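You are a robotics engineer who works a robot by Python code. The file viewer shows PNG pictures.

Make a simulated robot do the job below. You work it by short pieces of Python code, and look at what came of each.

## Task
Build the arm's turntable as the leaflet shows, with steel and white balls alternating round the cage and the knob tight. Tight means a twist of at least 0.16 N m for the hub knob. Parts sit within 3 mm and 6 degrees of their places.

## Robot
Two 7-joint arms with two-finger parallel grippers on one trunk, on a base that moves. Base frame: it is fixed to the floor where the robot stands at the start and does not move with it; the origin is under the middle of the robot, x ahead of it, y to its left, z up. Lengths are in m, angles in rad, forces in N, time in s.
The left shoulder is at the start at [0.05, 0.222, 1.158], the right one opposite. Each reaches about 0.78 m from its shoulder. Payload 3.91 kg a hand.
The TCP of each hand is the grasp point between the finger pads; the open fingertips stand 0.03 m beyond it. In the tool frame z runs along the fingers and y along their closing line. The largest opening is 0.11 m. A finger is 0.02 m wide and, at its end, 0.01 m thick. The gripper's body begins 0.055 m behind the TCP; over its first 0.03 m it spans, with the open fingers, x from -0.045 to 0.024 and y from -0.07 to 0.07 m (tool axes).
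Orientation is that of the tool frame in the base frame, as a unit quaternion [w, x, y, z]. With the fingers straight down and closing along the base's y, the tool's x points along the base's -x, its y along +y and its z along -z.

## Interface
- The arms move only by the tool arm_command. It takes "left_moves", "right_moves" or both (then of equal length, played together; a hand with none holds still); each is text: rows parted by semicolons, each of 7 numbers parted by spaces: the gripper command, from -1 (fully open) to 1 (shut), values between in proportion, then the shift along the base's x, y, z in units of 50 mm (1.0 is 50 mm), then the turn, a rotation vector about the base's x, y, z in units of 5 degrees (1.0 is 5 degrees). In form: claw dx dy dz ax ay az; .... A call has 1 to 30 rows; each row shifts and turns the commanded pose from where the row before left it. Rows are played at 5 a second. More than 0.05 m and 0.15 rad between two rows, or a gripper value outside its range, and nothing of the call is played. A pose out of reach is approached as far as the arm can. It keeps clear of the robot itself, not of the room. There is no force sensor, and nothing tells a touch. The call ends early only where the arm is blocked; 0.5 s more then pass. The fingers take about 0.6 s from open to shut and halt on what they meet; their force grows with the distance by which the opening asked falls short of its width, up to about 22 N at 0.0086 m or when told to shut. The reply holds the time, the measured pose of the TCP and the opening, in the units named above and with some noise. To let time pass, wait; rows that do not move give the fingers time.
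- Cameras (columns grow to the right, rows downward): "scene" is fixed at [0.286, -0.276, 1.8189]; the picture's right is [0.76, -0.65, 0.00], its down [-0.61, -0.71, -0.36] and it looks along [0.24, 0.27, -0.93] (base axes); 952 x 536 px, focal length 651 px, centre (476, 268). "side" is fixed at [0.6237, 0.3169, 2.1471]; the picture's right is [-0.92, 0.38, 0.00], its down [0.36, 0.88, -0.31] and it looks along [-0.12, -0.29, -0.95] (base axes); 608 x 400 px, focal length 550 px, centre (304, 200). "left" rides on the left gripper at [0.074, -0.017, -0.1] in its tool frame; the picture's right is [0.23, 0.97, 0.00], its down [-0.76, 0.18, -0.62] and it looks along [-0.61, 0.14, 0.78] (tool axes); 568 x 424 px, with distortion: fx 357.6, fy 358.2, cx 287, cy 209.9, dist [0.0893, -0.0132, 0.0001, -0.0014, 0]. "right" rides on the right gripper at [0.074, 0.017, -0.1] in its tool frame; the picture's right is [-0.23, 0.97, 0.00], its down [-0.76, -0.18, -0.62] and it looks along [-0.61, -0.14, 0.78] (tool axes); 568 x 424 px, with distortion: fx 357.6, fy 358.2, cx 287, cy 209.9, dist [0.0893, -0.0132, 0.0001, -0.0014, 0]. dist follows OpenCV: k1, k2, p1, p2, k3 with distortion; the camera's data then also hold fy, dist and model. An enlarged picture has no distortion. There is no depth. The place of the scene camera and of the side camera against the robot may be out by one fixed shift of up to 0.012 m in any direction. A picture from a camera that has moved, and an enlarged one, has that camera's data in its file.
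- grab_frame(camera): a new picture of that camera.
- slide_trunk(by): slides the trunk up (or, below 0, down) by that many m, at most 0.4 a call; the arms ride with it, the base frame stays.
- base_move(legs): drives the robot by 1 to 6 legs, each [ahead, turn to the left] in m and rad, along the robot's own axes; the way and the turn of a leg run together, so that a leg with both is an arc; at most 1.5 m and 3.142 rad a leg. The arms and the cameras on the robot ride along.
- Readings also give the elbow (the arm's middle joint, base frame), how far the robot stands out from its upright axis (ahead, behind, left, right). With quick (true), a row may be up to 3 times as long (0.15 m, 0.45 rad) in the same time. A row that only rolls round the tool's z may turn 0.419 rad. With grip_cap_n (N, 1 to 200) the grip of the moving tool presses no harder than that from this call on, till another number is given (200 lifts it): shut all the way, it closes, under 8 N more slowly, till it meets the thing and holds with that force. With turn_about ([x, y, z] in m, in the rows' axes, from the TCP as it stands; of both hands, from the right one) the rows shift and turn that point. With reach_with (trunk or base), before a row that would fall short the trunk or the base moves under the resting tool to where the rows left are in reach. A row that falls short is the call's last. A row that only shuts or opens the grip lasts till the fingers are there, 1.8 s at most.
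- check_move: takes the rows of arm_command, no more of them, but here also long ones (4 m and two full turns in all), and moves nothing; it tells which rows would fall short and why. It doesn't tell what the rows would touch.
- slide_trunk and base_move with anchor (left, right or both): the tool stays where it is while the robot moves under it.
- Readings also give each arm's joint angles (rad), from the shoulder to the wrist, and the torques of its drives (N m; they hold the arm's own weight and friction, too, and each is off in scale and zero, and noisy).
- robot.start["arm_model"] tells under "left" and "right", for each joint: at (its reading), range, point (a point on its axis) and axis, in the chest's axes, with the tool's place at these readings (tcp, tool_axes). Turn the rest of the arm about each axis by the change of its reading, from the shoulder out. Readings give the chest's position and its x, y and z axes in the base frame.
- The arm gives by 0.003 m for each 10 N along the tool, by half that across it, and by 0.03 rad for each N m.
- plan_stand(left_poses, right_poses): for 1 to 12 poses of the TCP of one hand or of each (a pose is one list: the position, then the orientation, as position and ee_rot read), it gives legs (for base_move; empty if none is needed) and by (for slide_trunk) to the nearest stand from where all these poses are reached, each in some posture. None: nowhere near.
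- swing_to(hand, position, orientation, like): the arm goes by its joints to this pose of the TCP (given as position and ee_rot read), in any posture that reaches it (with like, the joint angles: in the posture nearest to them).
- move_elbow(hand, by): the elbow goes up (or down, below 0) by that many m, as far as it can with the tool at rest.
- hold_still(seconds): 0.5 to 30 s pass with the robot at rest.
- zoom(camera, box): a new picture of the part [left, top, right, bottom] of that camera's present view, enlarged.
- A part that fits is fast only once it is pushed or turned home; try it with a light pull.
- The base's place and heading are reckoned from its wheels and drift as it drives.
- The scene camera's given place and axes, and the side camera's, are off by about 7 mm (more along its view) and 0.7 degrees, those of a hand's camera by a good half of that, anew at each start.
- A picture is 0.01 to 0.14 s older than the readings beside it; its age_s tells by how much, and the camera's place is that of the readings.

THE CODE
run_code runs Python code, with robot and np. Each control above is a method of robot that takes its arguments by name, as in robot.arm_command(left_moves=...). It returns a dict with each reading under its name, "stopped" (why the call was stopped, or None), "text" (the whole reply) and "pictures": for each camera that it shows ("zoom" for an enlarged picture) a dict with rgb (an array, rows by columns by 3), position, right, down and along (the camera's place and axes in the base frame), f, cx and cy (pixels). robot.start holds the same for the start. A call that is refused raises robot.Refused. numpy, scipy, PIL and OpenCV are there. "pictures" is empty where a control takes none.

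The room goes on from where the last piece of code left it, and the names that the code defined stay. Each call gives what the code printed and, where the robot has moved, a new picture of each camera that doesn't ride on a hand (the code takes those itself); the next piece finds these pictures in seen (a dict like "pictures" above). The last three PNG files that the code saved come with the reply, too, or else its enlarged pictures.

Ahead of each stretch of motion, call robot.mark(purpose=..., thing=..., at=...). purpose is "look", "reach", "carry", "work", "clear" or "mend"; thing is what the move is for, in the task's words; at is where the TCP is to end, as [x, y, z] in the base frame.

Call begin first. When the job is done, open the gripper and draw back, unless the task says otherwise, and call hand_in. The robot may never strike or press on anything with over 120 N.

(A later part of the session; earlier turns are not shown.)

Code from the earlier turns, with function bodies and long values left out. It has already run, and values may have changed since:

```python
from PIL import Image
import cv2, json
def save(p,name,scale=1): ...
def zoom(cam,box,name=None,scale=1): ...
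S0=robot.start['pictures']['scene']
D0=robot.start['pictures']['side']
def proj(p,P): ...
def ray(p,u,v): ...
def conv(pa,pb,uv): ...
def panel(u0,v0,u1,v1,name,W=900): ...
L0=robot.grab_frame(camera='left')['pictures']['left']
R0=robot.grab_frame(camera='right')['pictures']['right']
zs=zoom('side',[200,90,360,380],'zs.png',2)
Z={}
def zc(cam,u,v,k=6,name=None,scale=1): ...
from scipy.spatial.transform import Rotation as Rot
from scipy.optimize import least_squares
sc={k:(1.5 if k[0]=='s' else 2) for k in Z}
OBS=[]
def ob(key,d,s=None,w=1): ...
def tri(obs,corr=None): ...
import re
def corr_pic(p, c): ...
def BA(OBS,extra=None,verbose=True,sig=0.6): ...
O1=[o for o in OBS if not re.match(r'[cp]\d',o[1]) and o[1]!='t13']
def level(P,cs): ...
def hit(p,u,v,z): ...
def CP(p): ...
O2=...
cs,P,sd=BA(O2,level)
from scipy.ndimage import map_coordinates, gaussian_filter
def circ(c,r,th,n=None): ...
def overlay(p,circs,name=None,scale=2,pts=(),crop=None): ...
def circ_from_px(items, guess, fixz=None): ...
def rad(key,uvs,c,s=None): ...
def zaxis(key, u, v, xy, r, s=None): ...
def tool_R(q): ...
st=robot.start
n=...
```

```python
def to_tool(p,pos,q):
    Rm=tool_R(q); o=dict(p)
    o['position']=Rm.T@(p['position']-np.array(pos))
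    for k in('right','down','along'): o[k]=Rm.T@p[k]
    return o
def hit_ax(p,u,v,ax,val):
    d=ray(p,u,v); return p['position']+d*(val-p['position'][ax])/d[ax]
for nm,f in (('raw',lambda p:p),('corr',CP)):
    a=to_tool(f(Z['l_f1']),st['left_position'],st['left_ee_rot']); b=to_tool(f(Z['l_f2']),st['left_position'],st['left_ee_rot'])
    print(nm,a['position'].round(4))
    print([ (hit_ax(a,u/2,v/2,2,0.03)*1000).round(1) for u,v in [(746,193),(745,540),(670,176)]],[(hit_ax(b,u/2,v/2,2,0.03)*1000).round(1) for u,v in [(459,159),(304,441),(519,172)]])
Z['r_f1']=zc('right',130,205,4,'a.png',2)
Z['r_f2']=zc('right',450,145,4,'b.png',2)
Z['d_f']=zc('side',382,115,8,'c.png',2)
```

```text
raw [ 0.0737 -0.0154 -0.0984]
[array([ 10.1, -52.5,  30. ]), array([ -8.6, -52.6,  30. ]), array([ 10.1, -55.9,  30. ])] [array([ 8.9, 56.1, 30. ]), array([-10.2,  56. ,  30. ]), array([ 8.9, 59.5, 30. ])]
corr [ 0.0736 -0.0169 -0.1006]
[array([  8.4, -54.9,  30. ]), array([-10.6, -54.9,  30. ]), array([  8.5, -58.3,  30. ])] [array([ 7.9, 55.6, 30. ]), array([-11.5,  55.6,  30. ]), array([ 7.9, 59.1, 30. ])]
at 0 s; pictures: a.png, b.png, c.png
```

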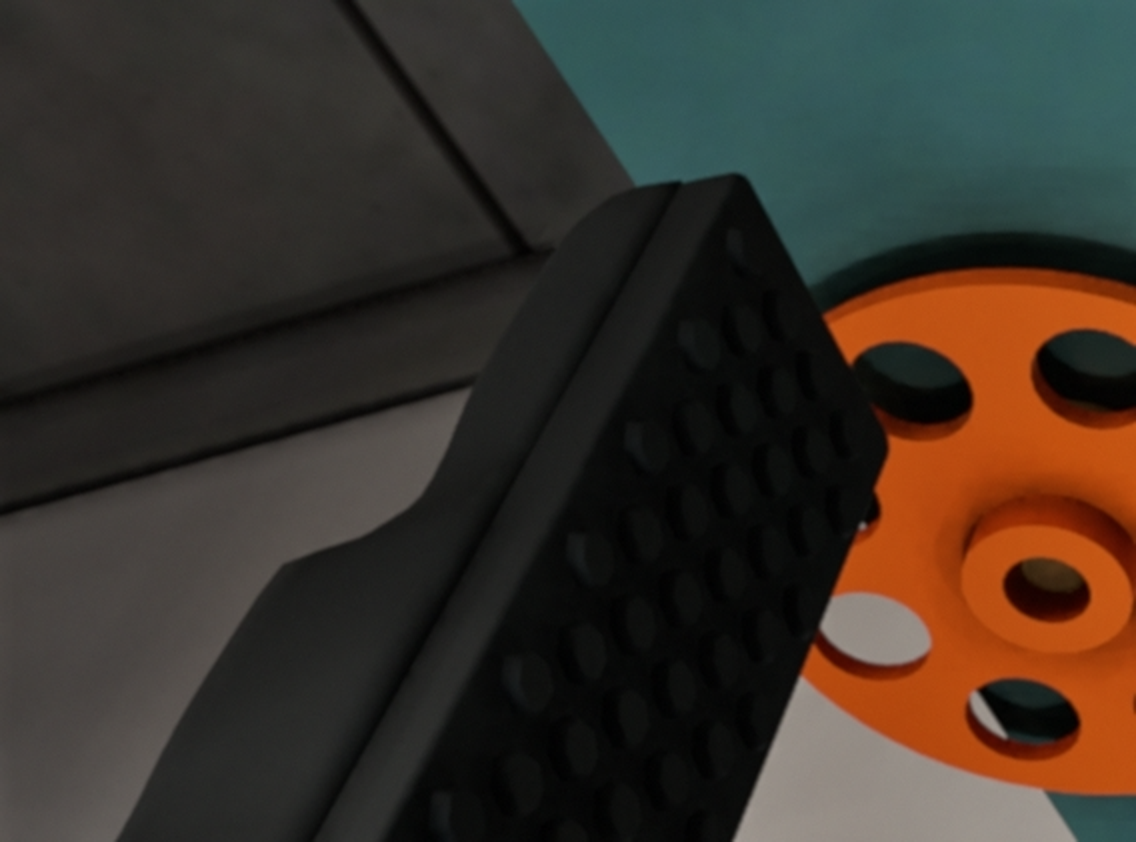

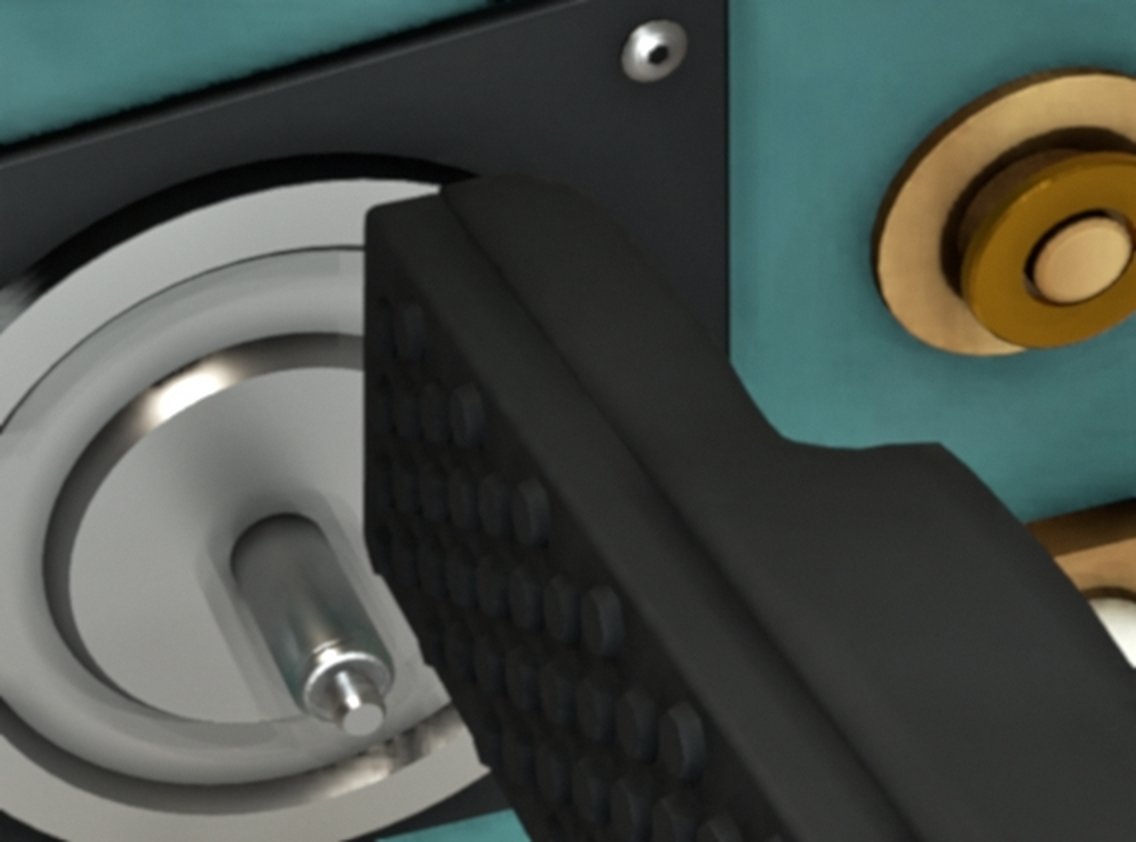

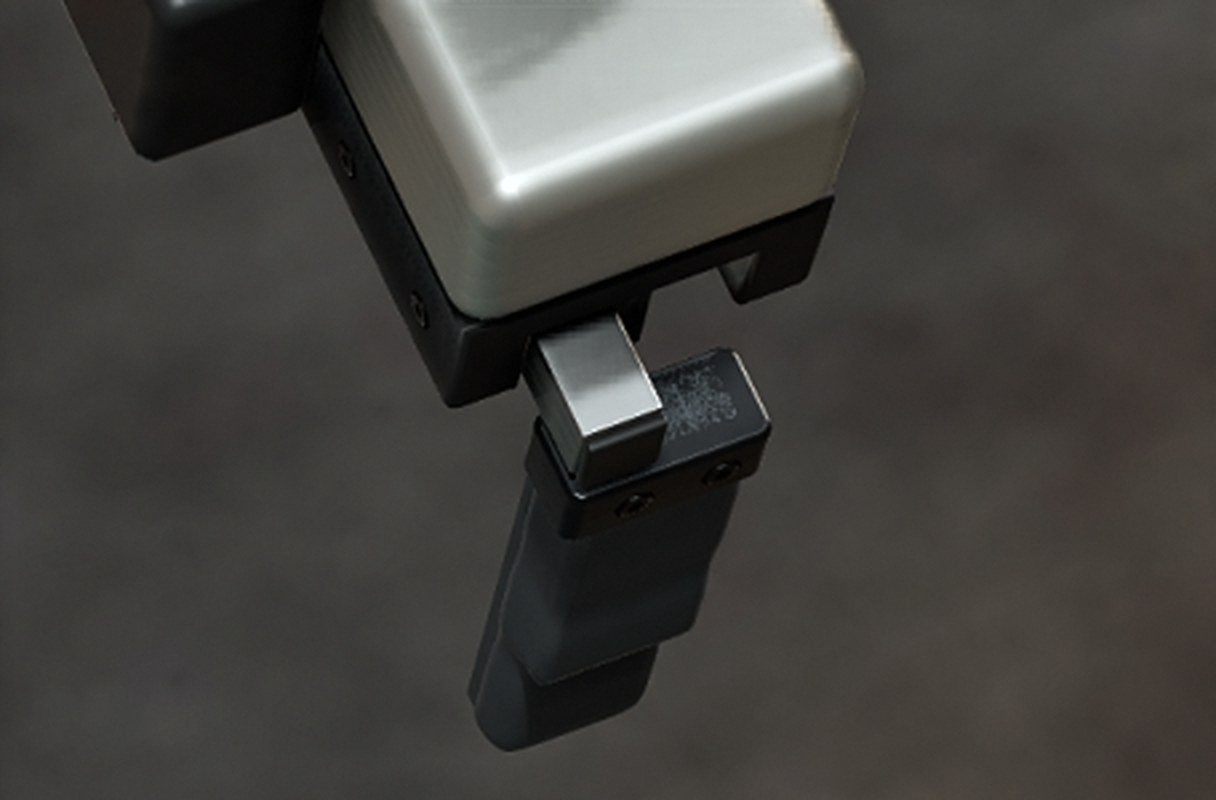

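```python
for h in('left','right'):
    p=to_tool(L0 if h=='left' else R0,st[h+'_position'],st[h+'_ee_rot']); print(h,p['position'].round(4),p['right'].round(4),p['down'].round(4),p['along'].round(4))
g=robot.grab_frame(camera='left'); print(g['text']); print({k:v for k,v in g['pictures']['left'].items() if k!='rgb'})
print(robot.start['pictures']['left']['position'],robot.start['pictures']['right']['position'])
print(list(g.keys()))
for nm,f in (('raw',lambda p:p),('corr',CP)):
    a=to_tool(f(Z['r_f1']),st['right_position'],st['right_ee_rot']); b=to_tool(f(Z['r_f2']),st['right_position'],st['right_ee_rot'])
    print(nm,a['position'].round(4))
    print([ (hit_ax(a,u/2,v/2,2,0.03)*1000).round(1) for u,v in [(742,171),(891,449),(682,181)]],[(hit_ax(b,u/2,v/2,2,0.03)*1000).round(1) for u,v in [(365,209),(365,553),(441,192)]])
```

```text
left [ 0.0737 -0.0154 -0.0984] [2.269e-01 9.739e-01 4.000e-04] [-0.7622  0.1779 -0.6225] [-0.6064  0.141   0.7827]
right [ 0.0745  0.018  -0.1005] [-0.2269  0.9739  0.0025] [-0.7627 -0.1762 -0.6223] [-0.6056 -0.1432  0.7828]
taken
{'position': array([0.3858, 0.189 , 1.2087]), 'right': array([-2.269e-01,  9.739e-01, -4.000e-04]), 'down': array([0.7622, 0.1779, 0.6225]), 'along': array([ 0.6064,  0.141 , -0.7827]), 'f': 357.6, 'cx': 287.0, 'cy': 209.9, 'fy': 358.2, 'dist': array([ 0.0893, -0.0132,  0.0001, -0.0014,  0.    ]), 'model': 'radial', 'age_s': 0.041}
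[0.3858 0.189  1.2087] [ 0.2457 -0.1003  1.2773]
['stopped', 'text', 'taken', 'pictures']
raw [ 0.0745  0.018  -0.1005]
[array([  5.7, -56.5,  30. ]), array([-13.9, -56.7,  30. ]), array([  5.8, -60. ,  30. ])] [array([ 5.4, 54.8, 30. ]), array([-14.2,  54.8,  30. ]), array([ 5.5, 58.4, 30. ])]
corr [ 0.0771  0.0196 -0.1005]
[array([  8.8, -54.9,  30. ]), array([-10.7, -55.1,  30. ]), array([  9. , -58.4,  30. ])] [array([ 8.2, 56.3, 30. ]), array([-11.4,  56.2,  30. ]), array([ 8.3, 59.9, 30. ])]
at 0 s; pictures: none, as the robot has not moved
```

```python
FING=[]
def fob(key,h,rd,items,s=2):
    for (sx,sy),(u,v) in items: FING.append((Z[key],h,np.array(rd[h+'_position']),tool_R(rd[h+'_ee_rot']),rd[h+'_finger_gap'],sx,sy,u/s,v/s))
fob('l_f1','left',st,[((1,-1),(746,193)),((-1,-1),(745,540))]); fob('l_f2','left',st,[((1,1),(459,159)),((-1,1),(304,441))])
fob('r_f1','right',st,[((1,-1),(742,171)),((-1,-1),(891,449))]); fob('r_f2','right',st,[((1,1),(365,209)),((-1,1),(365,553))])
def ext(P,cs):
    r=level(P,cs)
    for p,h,pos,Rm,gap,sx,sy,u,v in FING:
        X=pos+Rm@np.array([sx*0.0097,sy*(gap/2+0.0004),0.03])
        r+=list((proj(corr_pic(p,cs[h]),X)[0]-[u,v])/3.0)
    return r
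cs,P,sd=BA(O2,ext)
for n in ['top','ch','ph','wash','knob','w00','s13']: print(n,P[n].round(4),(sd[n]*1000).round(1))
for h,k1,k2,a1,a2 in (('left','l_f1','l_f2',[(746,193),(745,540)],[(459,159),(304,441)]),('right','r_f1','r_f2',[(742,171),(891,449)],[(365,209),(365,553)])):
    a=to_tool(CP(Z[k1]),st[h+'_position'],st[h+'_ee_rot']); b=to_tool(CP(Z[k2]),st[h+'_position'],st[h+'_ee_rot'])
    print(a['position'].round(4),[ (hit_ax(a,u/2,v/2,2,0.03)*1000).round(1) for u,v in a1],[(hit_ax(b,u/2,v/2,2,0.03)*1000).round(1) for u,v in a2])
def rowtxt(rows): return '; '.join(' '.join(f'{x:.5f}' for x in r) for r in rows)
def chk(h,steps):
    rows=[[0,*(np.array(s[:3])/0.05),0,0,s[3]/5] for s in steps]
    return robot.check_move(**{h+'_moves':rowtxt(rows)})['text']
print(chk('right',[(0.238,-0.2,-0.24,0),(0,0,-0.05,0),(0,0,0.08,0),(-0.033,0.325,0,-10),(0,0,-0.08,0)]))
print(chk('left',[(0.15,0.06,-0.18,45),(0,0,-0.046,0),(0,0,0.06,0),(-0.04,-0.26,0,0),(0,0,-0.055,0),(0,0,0.05,-90),(-0.09,0,-0.05,0)]))
```

```text
cost 21.555999955323195 126
scene [ 7.8 -0.1 10.1 -3.1 14.6  0.3] [2.2 2.1 1.6 2.1 2.4 1.5]
side [ -5.6   2.1  -1.4  -3.   -4.  -10.2] [3.5 3.4 2.6 2.5 2.7 1.6]
left [-1.7  0.3 -3.4  0.8  2.  -7.7] [0.4 0.4 0.4 2.5 2.3 1.4]
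right [-0.2 -3.3 -2.1  1.1  0.8  0.2] [0.3 0.4 0.4 1.9 1.6 1.4]
shift [ 0.00528877 -0.00180224 -0.00278555]
top [0.5244 0.0058 0.9054] [0.7 0.4 1. ]
ch [ 0.5578 -0.3185  0.8654] [1.  1.  1.4]
ph [ 0.4916 -0.1671  0.8735] [0.8 0.6 1.3]
wash [0.4978 0.1296 0.8558] [0.7 0.4 1.2]
knob [0.696  0.1441 0.8541] [1.2 0.7 1.4]
w00 [0.5769 0.1433 0.8585] [0.9 0.6 1.3]
s13 [0.6077 0.2662 0.8584] [1.  0.8 1.3]
[ 0.0751 -0.0175 -0.1012] [array([  9.8, -55.4,  30. ]), array([ -9.4, -55.4,  30. ])] [array([ 9.6, 55.5, 30. ]), array([-9.9, 55.5, 30. ])]
[ 0.0784  0.0187 -0.1001] [array([  9.9, -55.4,  30. ]), array([ -9.6, -55.5,  30. ])] [array([ 9.6, 55.5, 30. ]), array([-10. ,  55.5,  30. ])]
every row is in reach
left hand would fall short: row 6, 7 (row 6: joint 7 at its end (1 is at the shoulder); short by 0.005 m and 0.157 rad; another posture of the arm reaches the last pose; with reach_with the robot looks for a place from which the rows are in reach)
at 0 s; pictures: scene, side
```

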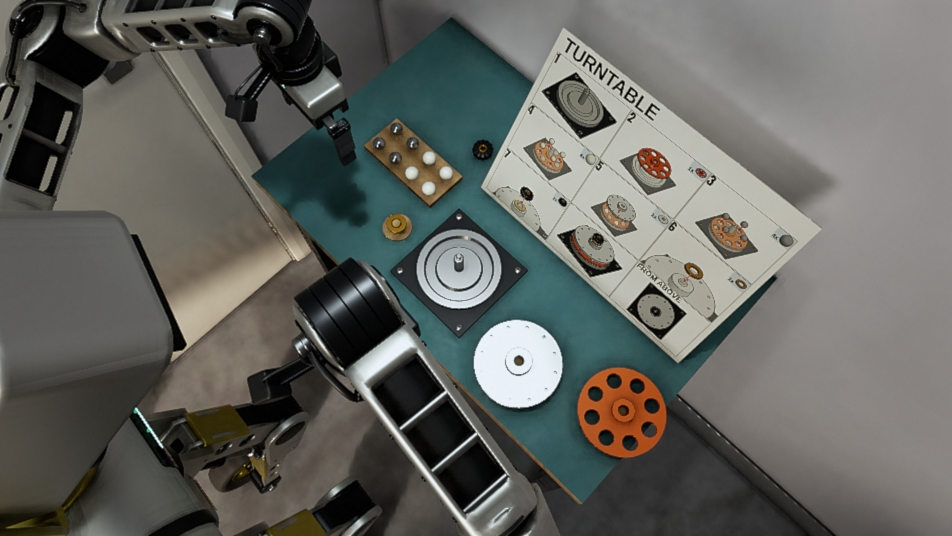

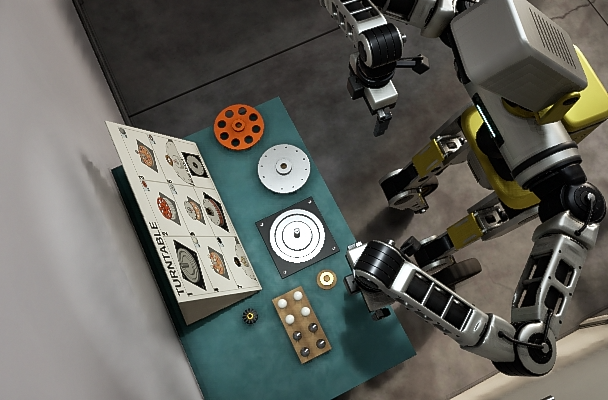

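```python
def quat(yaw):
    Rm=Rot.from_euler('z',yaw,degrees=True).as_matrix()@np.diag([-1,1,-1.])
    q=Rot.from_matrix(Rm).as_quat(); return [q[3],q[0],q[1],q[2]]
lp=[[0.696,0.144,0.872,*quat(65)],[0.696,0.144,0.95,*quat(65)],[0.608,0.266,0.884,*quat(49)],[0.57,0.0,0.89,*quat(49)],[0.498,0.13,0.88,*quat(49)],[0.524,0.006,0.93,*quat(49)],[0.48,0.006,0.95,*quat(49)]]
rp=[[0.558,-0.318,0.887,*quat(0)],[0.492,-0.167,0.89,*quat(0)],[0.524,0.006,0.96,*quat(0)]]
r=robot.plan_stand(left_poses=lp,right_poses=rp); print(r['text'])
zz=zoom('side',[340,120,540,300],'a.png',2); zz['cam']='side'
zy=zoom('scene',[140,330,440,536],'b.png',1.3); zy['cam']='scene'
zh=zoom('scene',[200,20,380,180],'c.png',1.5); zh['cam']='scene'
print('table front edge',hit(CP(S0),252,176,0.839).round(3),hit(CP(S0),582,502,0.839).round(3))
```

```text
legs: [[0.225, 0.0]]
by: 0.0
table front edge [0.373 0.363 0.839] [ 0.429 -0.37   0.839]
at 0 s; pictures: scene, side, a.png, b.png, c.png
```

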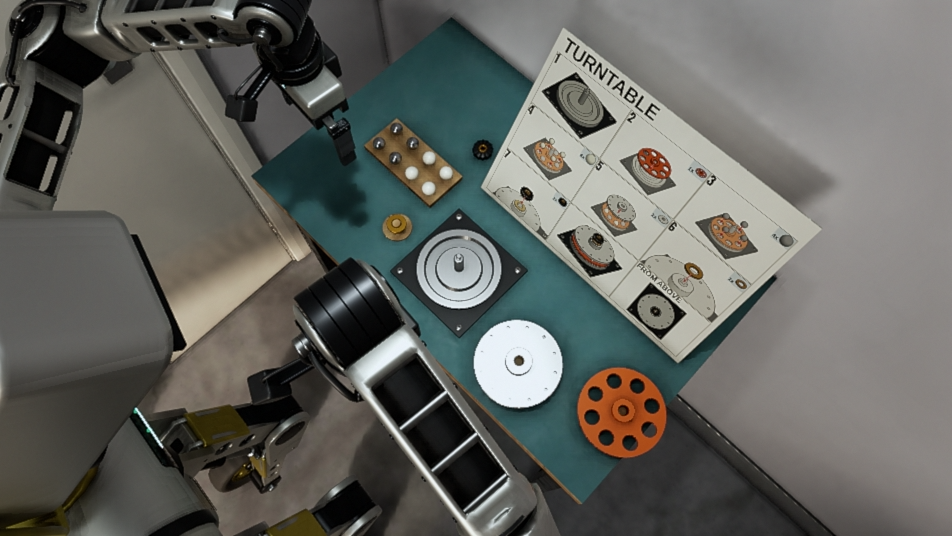

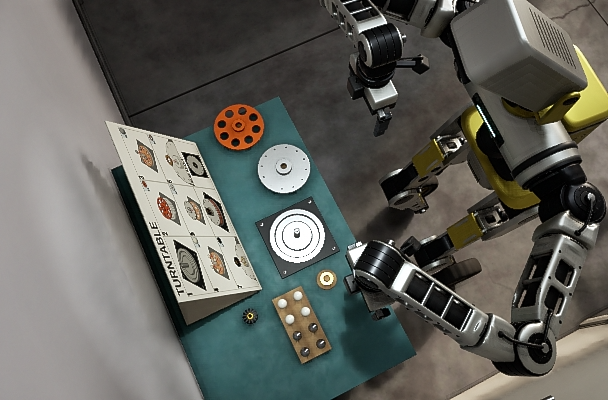

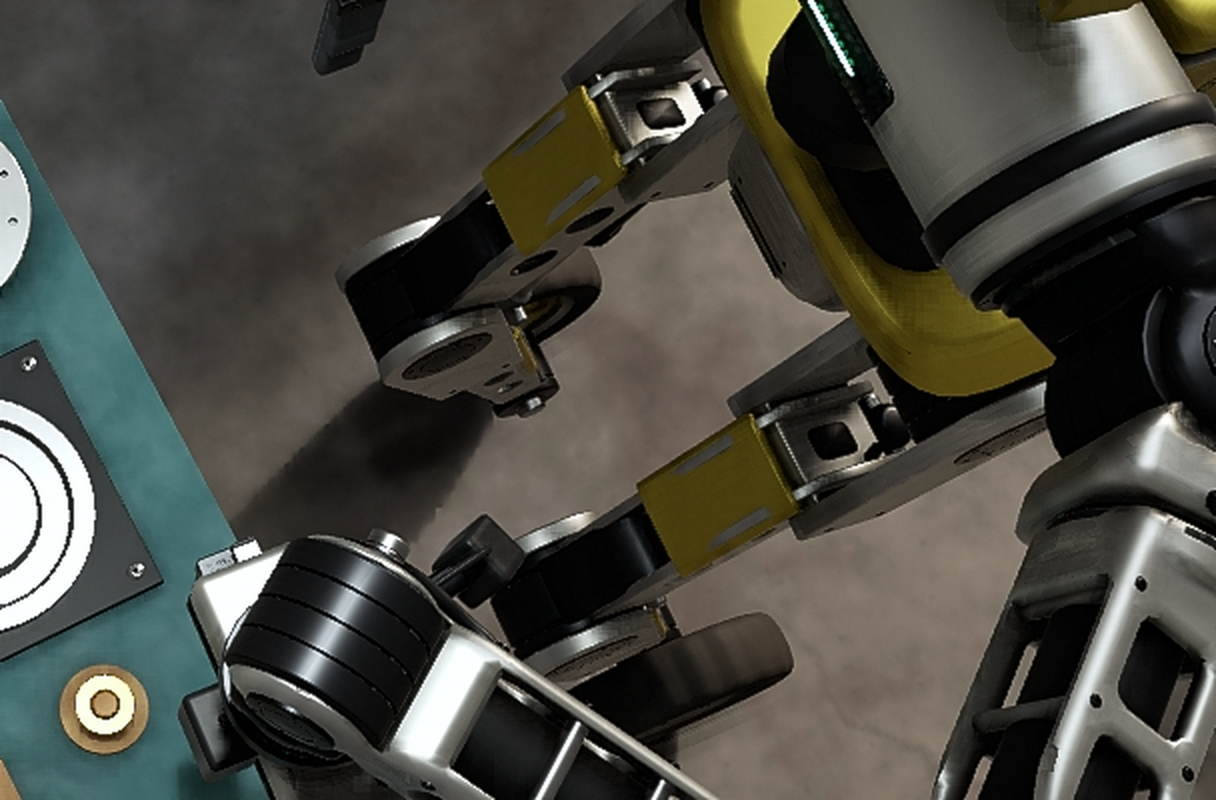

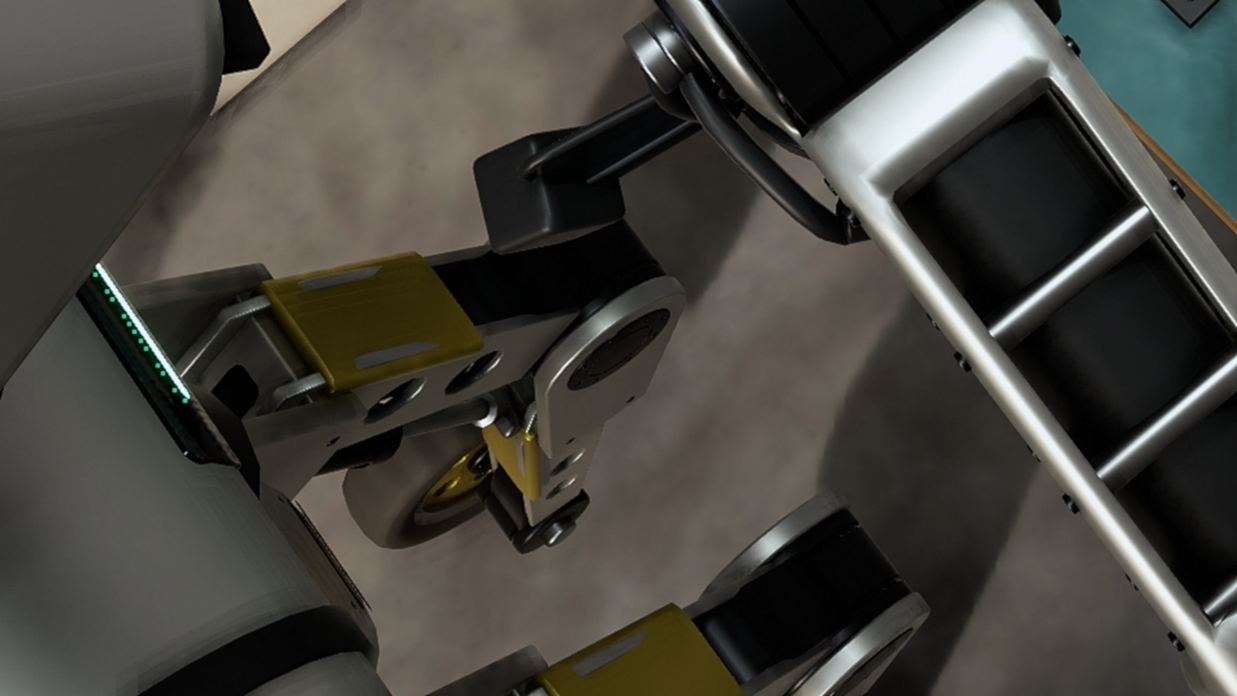

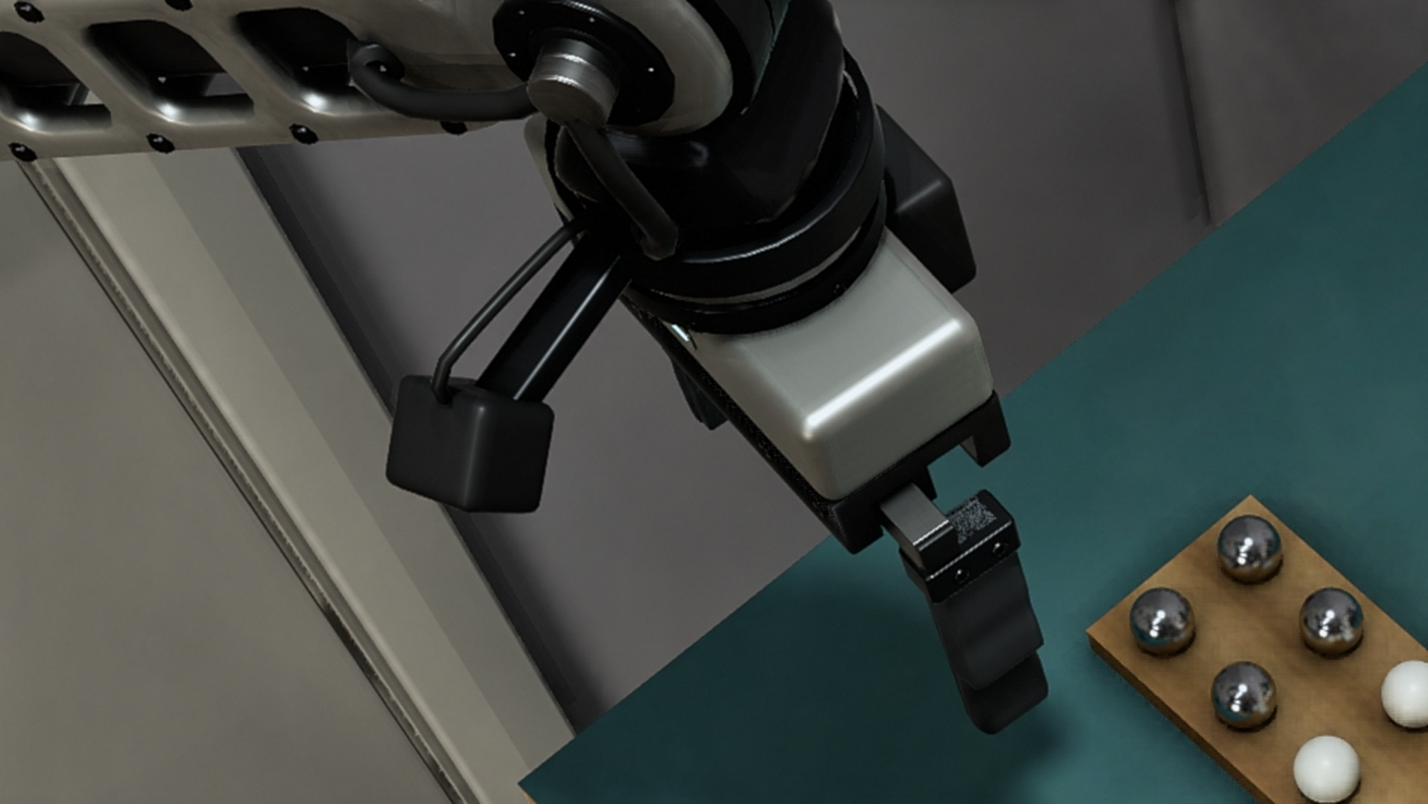

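```python
print('R knee',tri([(CP(zz),'',355/2,310/2,1),(CP(zy),'',880/1.3,555/1.3,1)]).round(3))
print('R yellow front',tri([(CP(zz),'',520/2,255/2,1),(CP(zy),'',677/1.3,604/1.3,1)]).round(3))
print('L yellow front',tri([(CP(zz),'',638/2,484/2,1),(CP(zy),'',483/1.3,346/1.3,1)]).round(3))
print('L yellow back',tri([(CP(zz),'',752/2,415/2,1),(CP(zy),'',335/1.3,393/1.3,1)]).round(3))
AM=robot.start['arm_model']
def fk(h,q):
    m=AM[h]; Rm=np.eye(3); t=np.zeros(3); pts=[]
    for i in range(7):
        a=np.array(m['axis'][i]); a/=np.linalg.norm(a); p=np.array(m['point'][i])
        pts.append(Rm@p+t)
        Ri=Rot.from_rotvec(a*(q[i]-m['at'][i])).as_matrix()
        t=t+Rm@(p-Ri@p); Rm=Rm@Ri
    return Rm@np.array(m['tcp'])+t, Rm@np.array(m['tool_axes']).T, pts
def Ryaw(yaw): return Rot.from_euler('z',yaw,degrees=True).as_matrix()@np.diag([-1,1,-1.])
def ik(h,pos,Rt,q0,chest):
    rg=np.array(AM[h]['range'])
    def res(q):
        p,Rm,_=fk(h,q)
        return np.r_[(p+chest-pos)*100,Rot.from_matrix(Rm@Rt.T).as_rotvec()*20,(q-q0)*0.02]
    s=least_squares(res,np.clip(q0,rg[:,0]+1e-3,rg[:,1]-1e-3),bounds=(rg[:,0],rg[:,1]))
    return s.x.round(2),round(np.linalg.norm(s.fun[:3])*10,1),(fk(h,s.x)[2][3]+chest).round(2)
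for adv in (0.10,0.14):
    print(adv)
    ch=np.array([adv,0,1.1577])
    for p,y in [((0.696,0.144,0.872),70),((0.696,0.144,0.95),70),((0.608,0.266,0.884),49),((0.498,0.13,0.88),49),((0.524,0.006,0.93),49),((0.48,0.006,0.95),49)]:
        print(' L',p,ik('left',np.array(p),Ryaw(y),np.array(AM['left']['at']),ch))
    for p,y in [((0.558,-0.318,0.887),0),((0.492,-0.167,0.89),0),((0.524,0.006,0.96),0)]:
        print(' R',p,ik('right',np.array(p),Ryaw(y),np.array(AM['right']['at']),ch))
```

```text
R knee [ 0.179 -0.122  0.477]
R yellow front [ 0.094 -0.085  0.598]
L yellow front [0.092 0.088 0.599]
L yellow back [0.04  0.088 0.693]
0.1
 L (0.696, 0.144, 0.872) (array([ 1.39,  0.23, -1.55,  0.75, -1.68,  1.43, -1.39]), np.float64(0.0), array([0.44, 0.27, 1.1 ]))
 L (0.696, 0.144, 0.95) (array([ 1.52,  0.27, -1.52,  0.83, -1.63,  1.56, -1.36]), np.float64(0.0), array([0.44, 0.28, 1.14]))
 L (0.608, 0.266, 0.884) (array([ 1.36,  0.8 , -1.53,  1.43, -1.7 ,  1.44, -1.64]), np.float64(0.0), array([0.37, 0.42, 1.11]))
 L (0.498, 0.13, 0.88) (array([ 1.28,  0.68, -1.52,  1.91, -1.83,  1.52, -1.06]), np.float64(0.0), array([0.38, 0.39, 1.09]))
 L (0.524, 0.006, 0.93) (array([ 1.42,  0.27, -1.51,  1.62, -1.71,  1.6 , -0.95]), np.float64(0.0), array([0.44, 0.28, 1.12]))
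 L (0.48, 0.006, 0.95) (array([ 1.45,  0.3 , -1.5 ,  1.8 , -1.68,  1.63, -0.79]), np.float64(0.0), array([0.44, 0.29, 1.12]))
 R (0.558, -0.318, 0.887) (array([ 1.34,  1.03, -1.52,  1.65, -1.7 ,  1.43, -2.52]), np.float64(0.0), array([ 0.31, -0.47,  1.12]))
 R (0.492, -0.167, 0.89) (array([ 1.33,  0.81, -1.55,  1.98, -1.78,  1.5 , -1.97]), np.float64(0.0), array([ 0.36, -0.42,  1.11]))
 R (0.524, 0.006, 0.96) (array([ 1.51,  0.23, -1.52,  1.59, -1.63,  1.61, -1.78]), np.float64(0.0), array([ 0.44, -0.27,  1.14]))
0.14
 L (0.696, 0.144, 0.872) (array([ 1.36,  0.39, -1.53,  1.09, -1.72,  1.45, -1.21]), np.float64(0.0), array([0.47, 0.32, 1.1 ]))
 L (0.696, 0.144, 0.95) (array([ 1.5 ,  0.41, -1.5 ,  1.16, -1.65,  1.58, -1.18]), np.float64(0.0), array([0.47, 0.32, 1.14]))
 L (0.608, 0.266, 0.884) (array([ 1.35,  0.91, -1.54,  1.64, -1.72,  1.44, -1.54]), np.float64(0.0), array([0.38, 0.44, 1.11]))
 L (0.498, 0.13, 0.88) (array([ 1.24,  0.73, -1.52,  2.07, -1.86,  1.54, -0.95]), np.float64(0.0), array([0.41, 0.41, 1.08]))
 L (0.524, 0.006, 0.93) (array([ 1.4 ,  0.3 , -1.5 ,  1.78, -1.73,  1.62, -0.81]), np.float64(0.0), array([0.48, 0.29, 1.11]))
 L (0.48, 0.006, 0.95) (array([ 1.43,  0.31, -1.49,  1.95, -1.68,  1.65, -0.66]), np.float64(0.0), array([0.48, 0.29, 1.12]))
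 R (0.558, -0.318, 0.887) (array([ 1.32,  1.14, -1.53,  1.83, -1.72,  1.42, -2.45]), np.float64(0.0), array([ 0.33, -0.48,  1.12]))
 R (0.492, -0.167, 0.89) (array([ 1.31,  0.87, -1.56,  2.14, -1.82,  1.5 , -1.86]), np.float64(0.0), array([ 0.39, -0.44,  1.1 ]))
 R (0.524, 0.006, 0.96) (array([ 1.5 ,  0.26, -1.51,  1.76, -1.64,  1.62, -1.65]), np.float64(0.0), array([ 0.48, -0.28,  1.14]))
at 0 s; pictures: none, as the robot has not moved
```

```python
robot.mark(purpose='reach',thing='cage (step up to the table so that all parts are in reach)',at=[0.44,-0.118,1.177])
r=robot.base_move(legs=[[0.12,0.0]])
print(r['text'])
RD=r
for h in('left','right'):
    p=robot.grab_frame(camera=h)['pictures'][h]; save(p,h+'.png',1.6)
    t=to_tool(p,RD[h+'_position'],RD[h+'_ee_rot']); print(h,t['position'].round(4),t['right'].round(4),t['down'].round(4),t['along'].round(4))
```

```text
t: 1.5
left_position: [0.5764, 0.2028, 1.1097]
left_ee_rot: [0.0, 0.001, 1.0, 0.0]
left_finger_gap: 0.1102
left_joint angles: [1.761, 0.738, -1.367, 1.614, -1.408, 1.894, -2.224]
left_joint torques: [13.31, -0.73, 8.63, 0.56, -0.09, -0.06, -0.08]
left_elbow: [0.397, 0.4082, 1.2054]
right_position: [0.4367, -0.119, 1.1777]
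right_ee_rot: [0.0, 0.001, 1.0, 0.001]
right_finger_gap: 0.1101
right_joint angles: [1.848, 0.597, -1.121, 1.969, -1.082, 2.011, -1.604]
right_joint torques: [11.05, -0.91, 4.59, -1.94, 0.05, 0.16, 0.01]
right_elbow: [0.4099, -0.3736, 1.2357]
trunk travel left (down, up): [-0.4, 0.082]
robot x, y, heading: [0.1162, -0.0004, -0.007]
stands out: [0.508, 0.293, 0.476, 0.442]
chest position: [0.1167, 0.0001, 1.1581]
chest axes: [[1.0, -0.0018, -0.0005], [0.0018, 1.0, 0.0], [0.0005, 0.0, 1.0]]
left [ 0.0738 -0.0159 -0.0995] [0.2279 0.9736 0.0017] [-0.7614  0.1793 -0.623 ] [-0.6068  0.1406  0.7823]
right [ 0.0747  0.017  -0.0991] [-0.227   0.9739  0.0011] [-0.7621 -0.1768 -0.623 ] [-0.6064 -0.1424  0.7823]
at 1 s; pictures: scene, side, left.png, right.png
```

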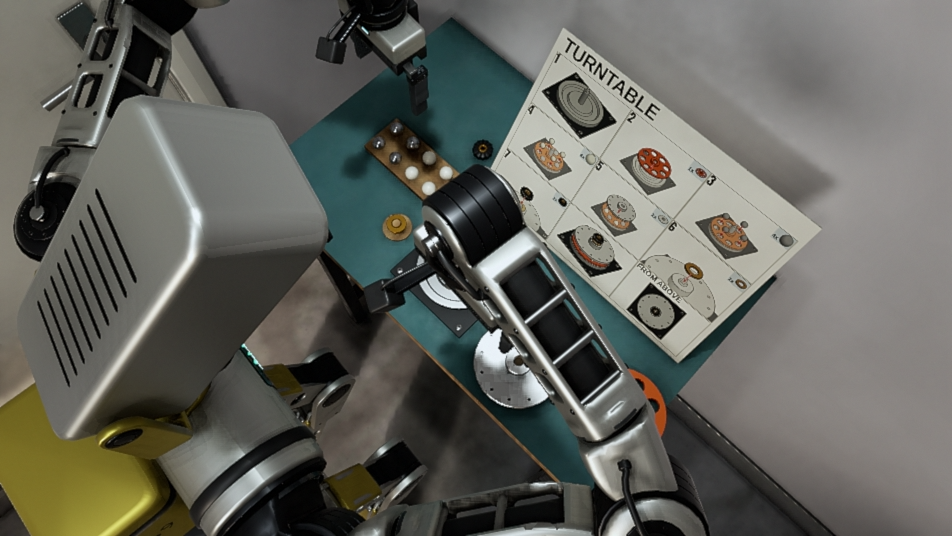

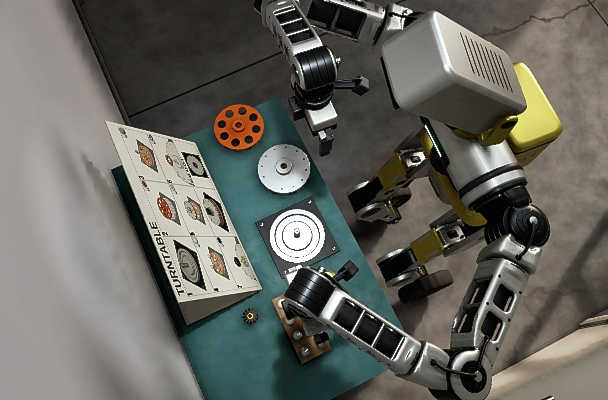

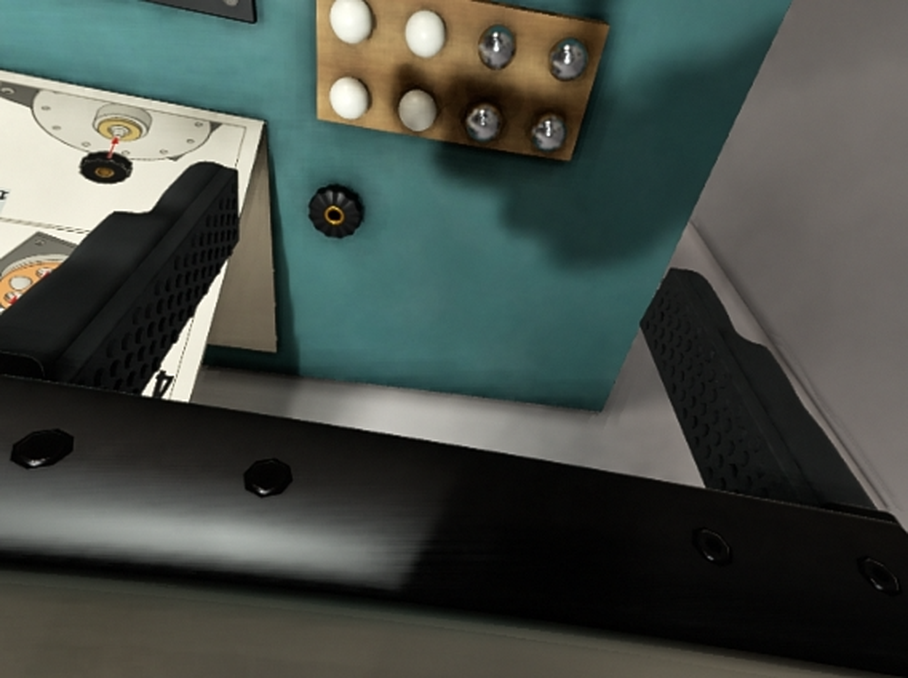

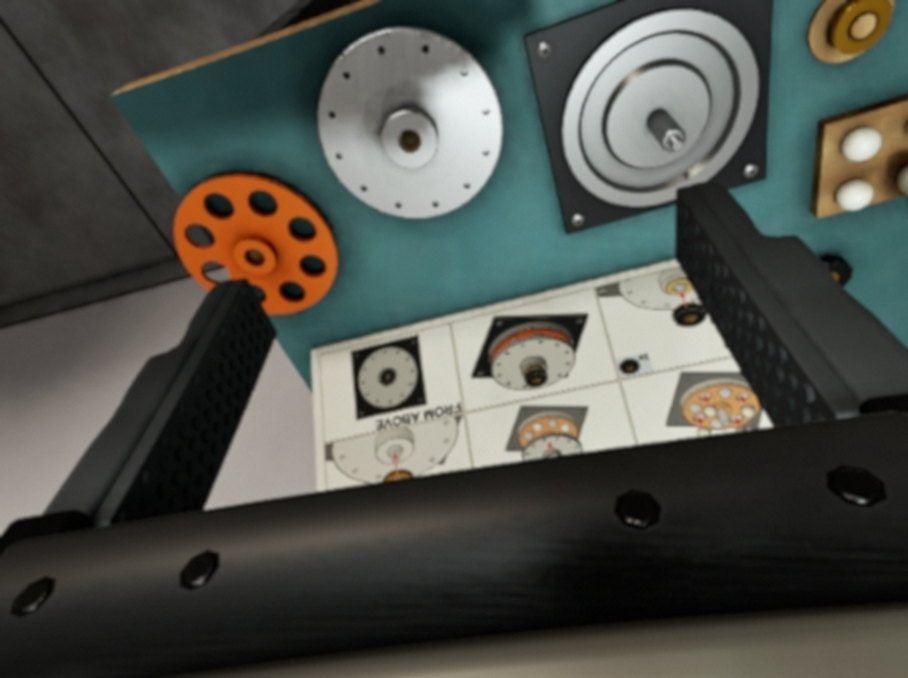

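```python
def orth(p):
    Rm=np.stack([p['right'],p['down'],p['along']],1); U,_,Vt=np.linalg.svd(Rm); return U@Vt
HE0={}
for h,k in(('left','l_f1'),('right','r_f1')):
    t=to_tool(CP(Z[k]),st[h+'_position'],st[h+'_ee_rot']); HE0[h]=(t['position'].copy(),orth(t))
HE={h:(HE0[h][0].copy(),HE0[h][1].copy()) for h in HE0}
POSES={}   # id -> dict(h,pos,R (reading), moved, est)
def newpose(h,rd,moved=True):
    i=len(POSES); POSES[i]=dict(h=h,pos=np.array(rd[h+'_position']),R=tool_R(rd[h+'_ee_rot']),moved=moved,gap=rd[h+'_finger_gap'])
    d=POSES[i]; d['est']=odo_apply(ODO,d['pos'],d['R']) if moved else (d['pos'],d['R'])
    return i
ODO=np.zeros(3)
def odo_apply(o,pos,Rm):
    Rz=Rot.from_euler('z',o[2]).as_matrix(); c=np.array([0.52,0,0])
    return Rz@(pos-c)+c+np.array([o[0],o[1],0]),Rz@Rm
def withpose(p,T,he):
    q=dict(p); q['position']=T[0]+T[1]@he[0]; q['right'],q['down'],q['along']=(T[1]@he[1]).T; return q
def CP(p):
    if p['cam'] in('scene','side'): return corr_pic(p,cs[p['cam']])
    return withpose(p,POSES[p['pid']]['est'],HE[p['cam']])
pl0=newpose('left',st,False); pr0=newpose('right',st,False)
for k,p in Z.items():
    if p['cam']=='left': p['pid']=pl0
    if p['cam']=='right': p['pid']=pr0
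CUR={'left':newpose('left',RD),'right':newpose('right',RD)}
def full_uv(cam,X):
    if cam in('scene','side'): return proj(S0 if cam=='scene' else D0,X)[0] if False else proj(CP(S0 if cam=='scene' else D0),X)[0]
    T=POSES[CUR[cam]]['est']; he=HE[cam]; c=T[0]+T[1]@he[0]; v=(T[1]@he[1]).T@(np.array(X)-c); x,y=v[0]/v[2],v[1]/v[2]
    r2=x*x+y*y; k=1+0.0893*r2-0.0132*r2*r2
    return np.array([287+357.6*x*k,209.9+358.2*y*k])
def look(cam,X,k,name=None,scale=2):
    u,v=full_uv(cam,X); p=zc(cam,u,v,k,name,scale)
    if cam in CUR: p['pid']=CUR[cam]
    return p
def gradimg(p,s=0.8):
    if 'g' not in p:
        im=p['rgb'].astype(float); im=np.sqrt(im+4)*16
        p['g']=[(gaussian_filter(im[...,c],s,order=(0,1)),gaussian_filter(im[...,c],s,order=(1,0))) for c in range(3)]
    return p['g']
def contour(pc,c,r,kind,n=72,nrm=None):
    th=np.linspace(0,2*np.pi,n,endpoint=False)
    if kind=='ball':
        d=np.array(c)-pc['position']; D=np.linalg.norm(d); d=d/D
        X=circ(np.array(c)-d*r*r/D,r*np.sqrt(1-r*r/D/D),th,d if abs(d[1])<.9 else d)
    else: X=circ(c,r,th,nrm)
    return proj(pc,X)
def find_circle(p,c,r,kind='c',win=8,ds=0.03,pc=None,nrm=None):
    pc=pc or CP(p); G=gradimg(p); uv=contour(pc,c,r,kind,nrm=nrm); c0=proj(pc,c)[0]
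    t=np.roll(uv,-1,0)-np.roll(uv,1,0); nr=np.stack([t[:,1],-t[:,0]],1); nr/=np.linalg.norm(nr,axis=1)[:,None]
    def score(D):
        q=c0+(uv-c0)[None]*(1+D[:,2])[:,None,None]+D[:,None,:2]
        co=[q[...,1]-.5,q[...,0]-.5]; s=0
        for gx,gy in G: s=s+(map_coordinates(gx,co,order=1)*nr[:,0]+map_coordinates(gy,co,order=1)*nr[:,1])**2
        return (np.sqrt(s)**0.7).mean(1)
    R_=np.linalg.norm(uv-c0,axis=1).mean()
    g=np.arange(-win,win+.1,1.); ss=np.linspace(-ds,ds,max(3,2*int(ds*R_)+1)) if ds>0 else [0]
    D=np.array(np.meshgrid(g,g,ss)).reshape(3,-1).T; b=D[np.argmax(score(D))]
    for stp in(.4,.12):
        g=np.arange(-2,3)*stp; D=b+np.array(np.meshgrid(g,g,g/R_ if ds>0 else [0])).reshape(3,-1).T; sc_=score(D); b=D[np.argmax(sc_)]
    p.setdefault('found',[]).append(c0+(uv-c0)*(1+b[2])+b[:2])
    return c0+b[:2],b,sc_.max()
def show(p,name=None,scale=2):
    im=np.array(Image.fromarray(p['rgb']).resize((int(p['rgb'].shape[1]*scale),int(p['rgb'].shape[0]*scale)),Image.BICUBIC))
    for uv in p.get('found',[]):
        for q in uv[::2]*scale-.5:
            if abs(q).max()<1e4: cv2.circle(im,(int(round(q[0]*16)),int(round(q[1]*16))),16,(255,0,255),-1,cv2.LINE_AA,4)
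    if name: Image.fromarray(im).save(name)
    return im
Z['l1']=look('left',[0.62,0.18,0.858],2.0)
Z['r1a']=look('right',[0.53,-0.24,0.86],2.3)
Z['r1b']=look('right',[0.53,0.05,0.86],2.3)
for k,nm in(('l1','a.png'),('r1a','b.png'),('r1b','c.png')): overlay(CP(Z[k]),[],nm,2,pts=list(P.values()))
```

```text
at 1 s; pictures: a.png, b.png, c.png
```

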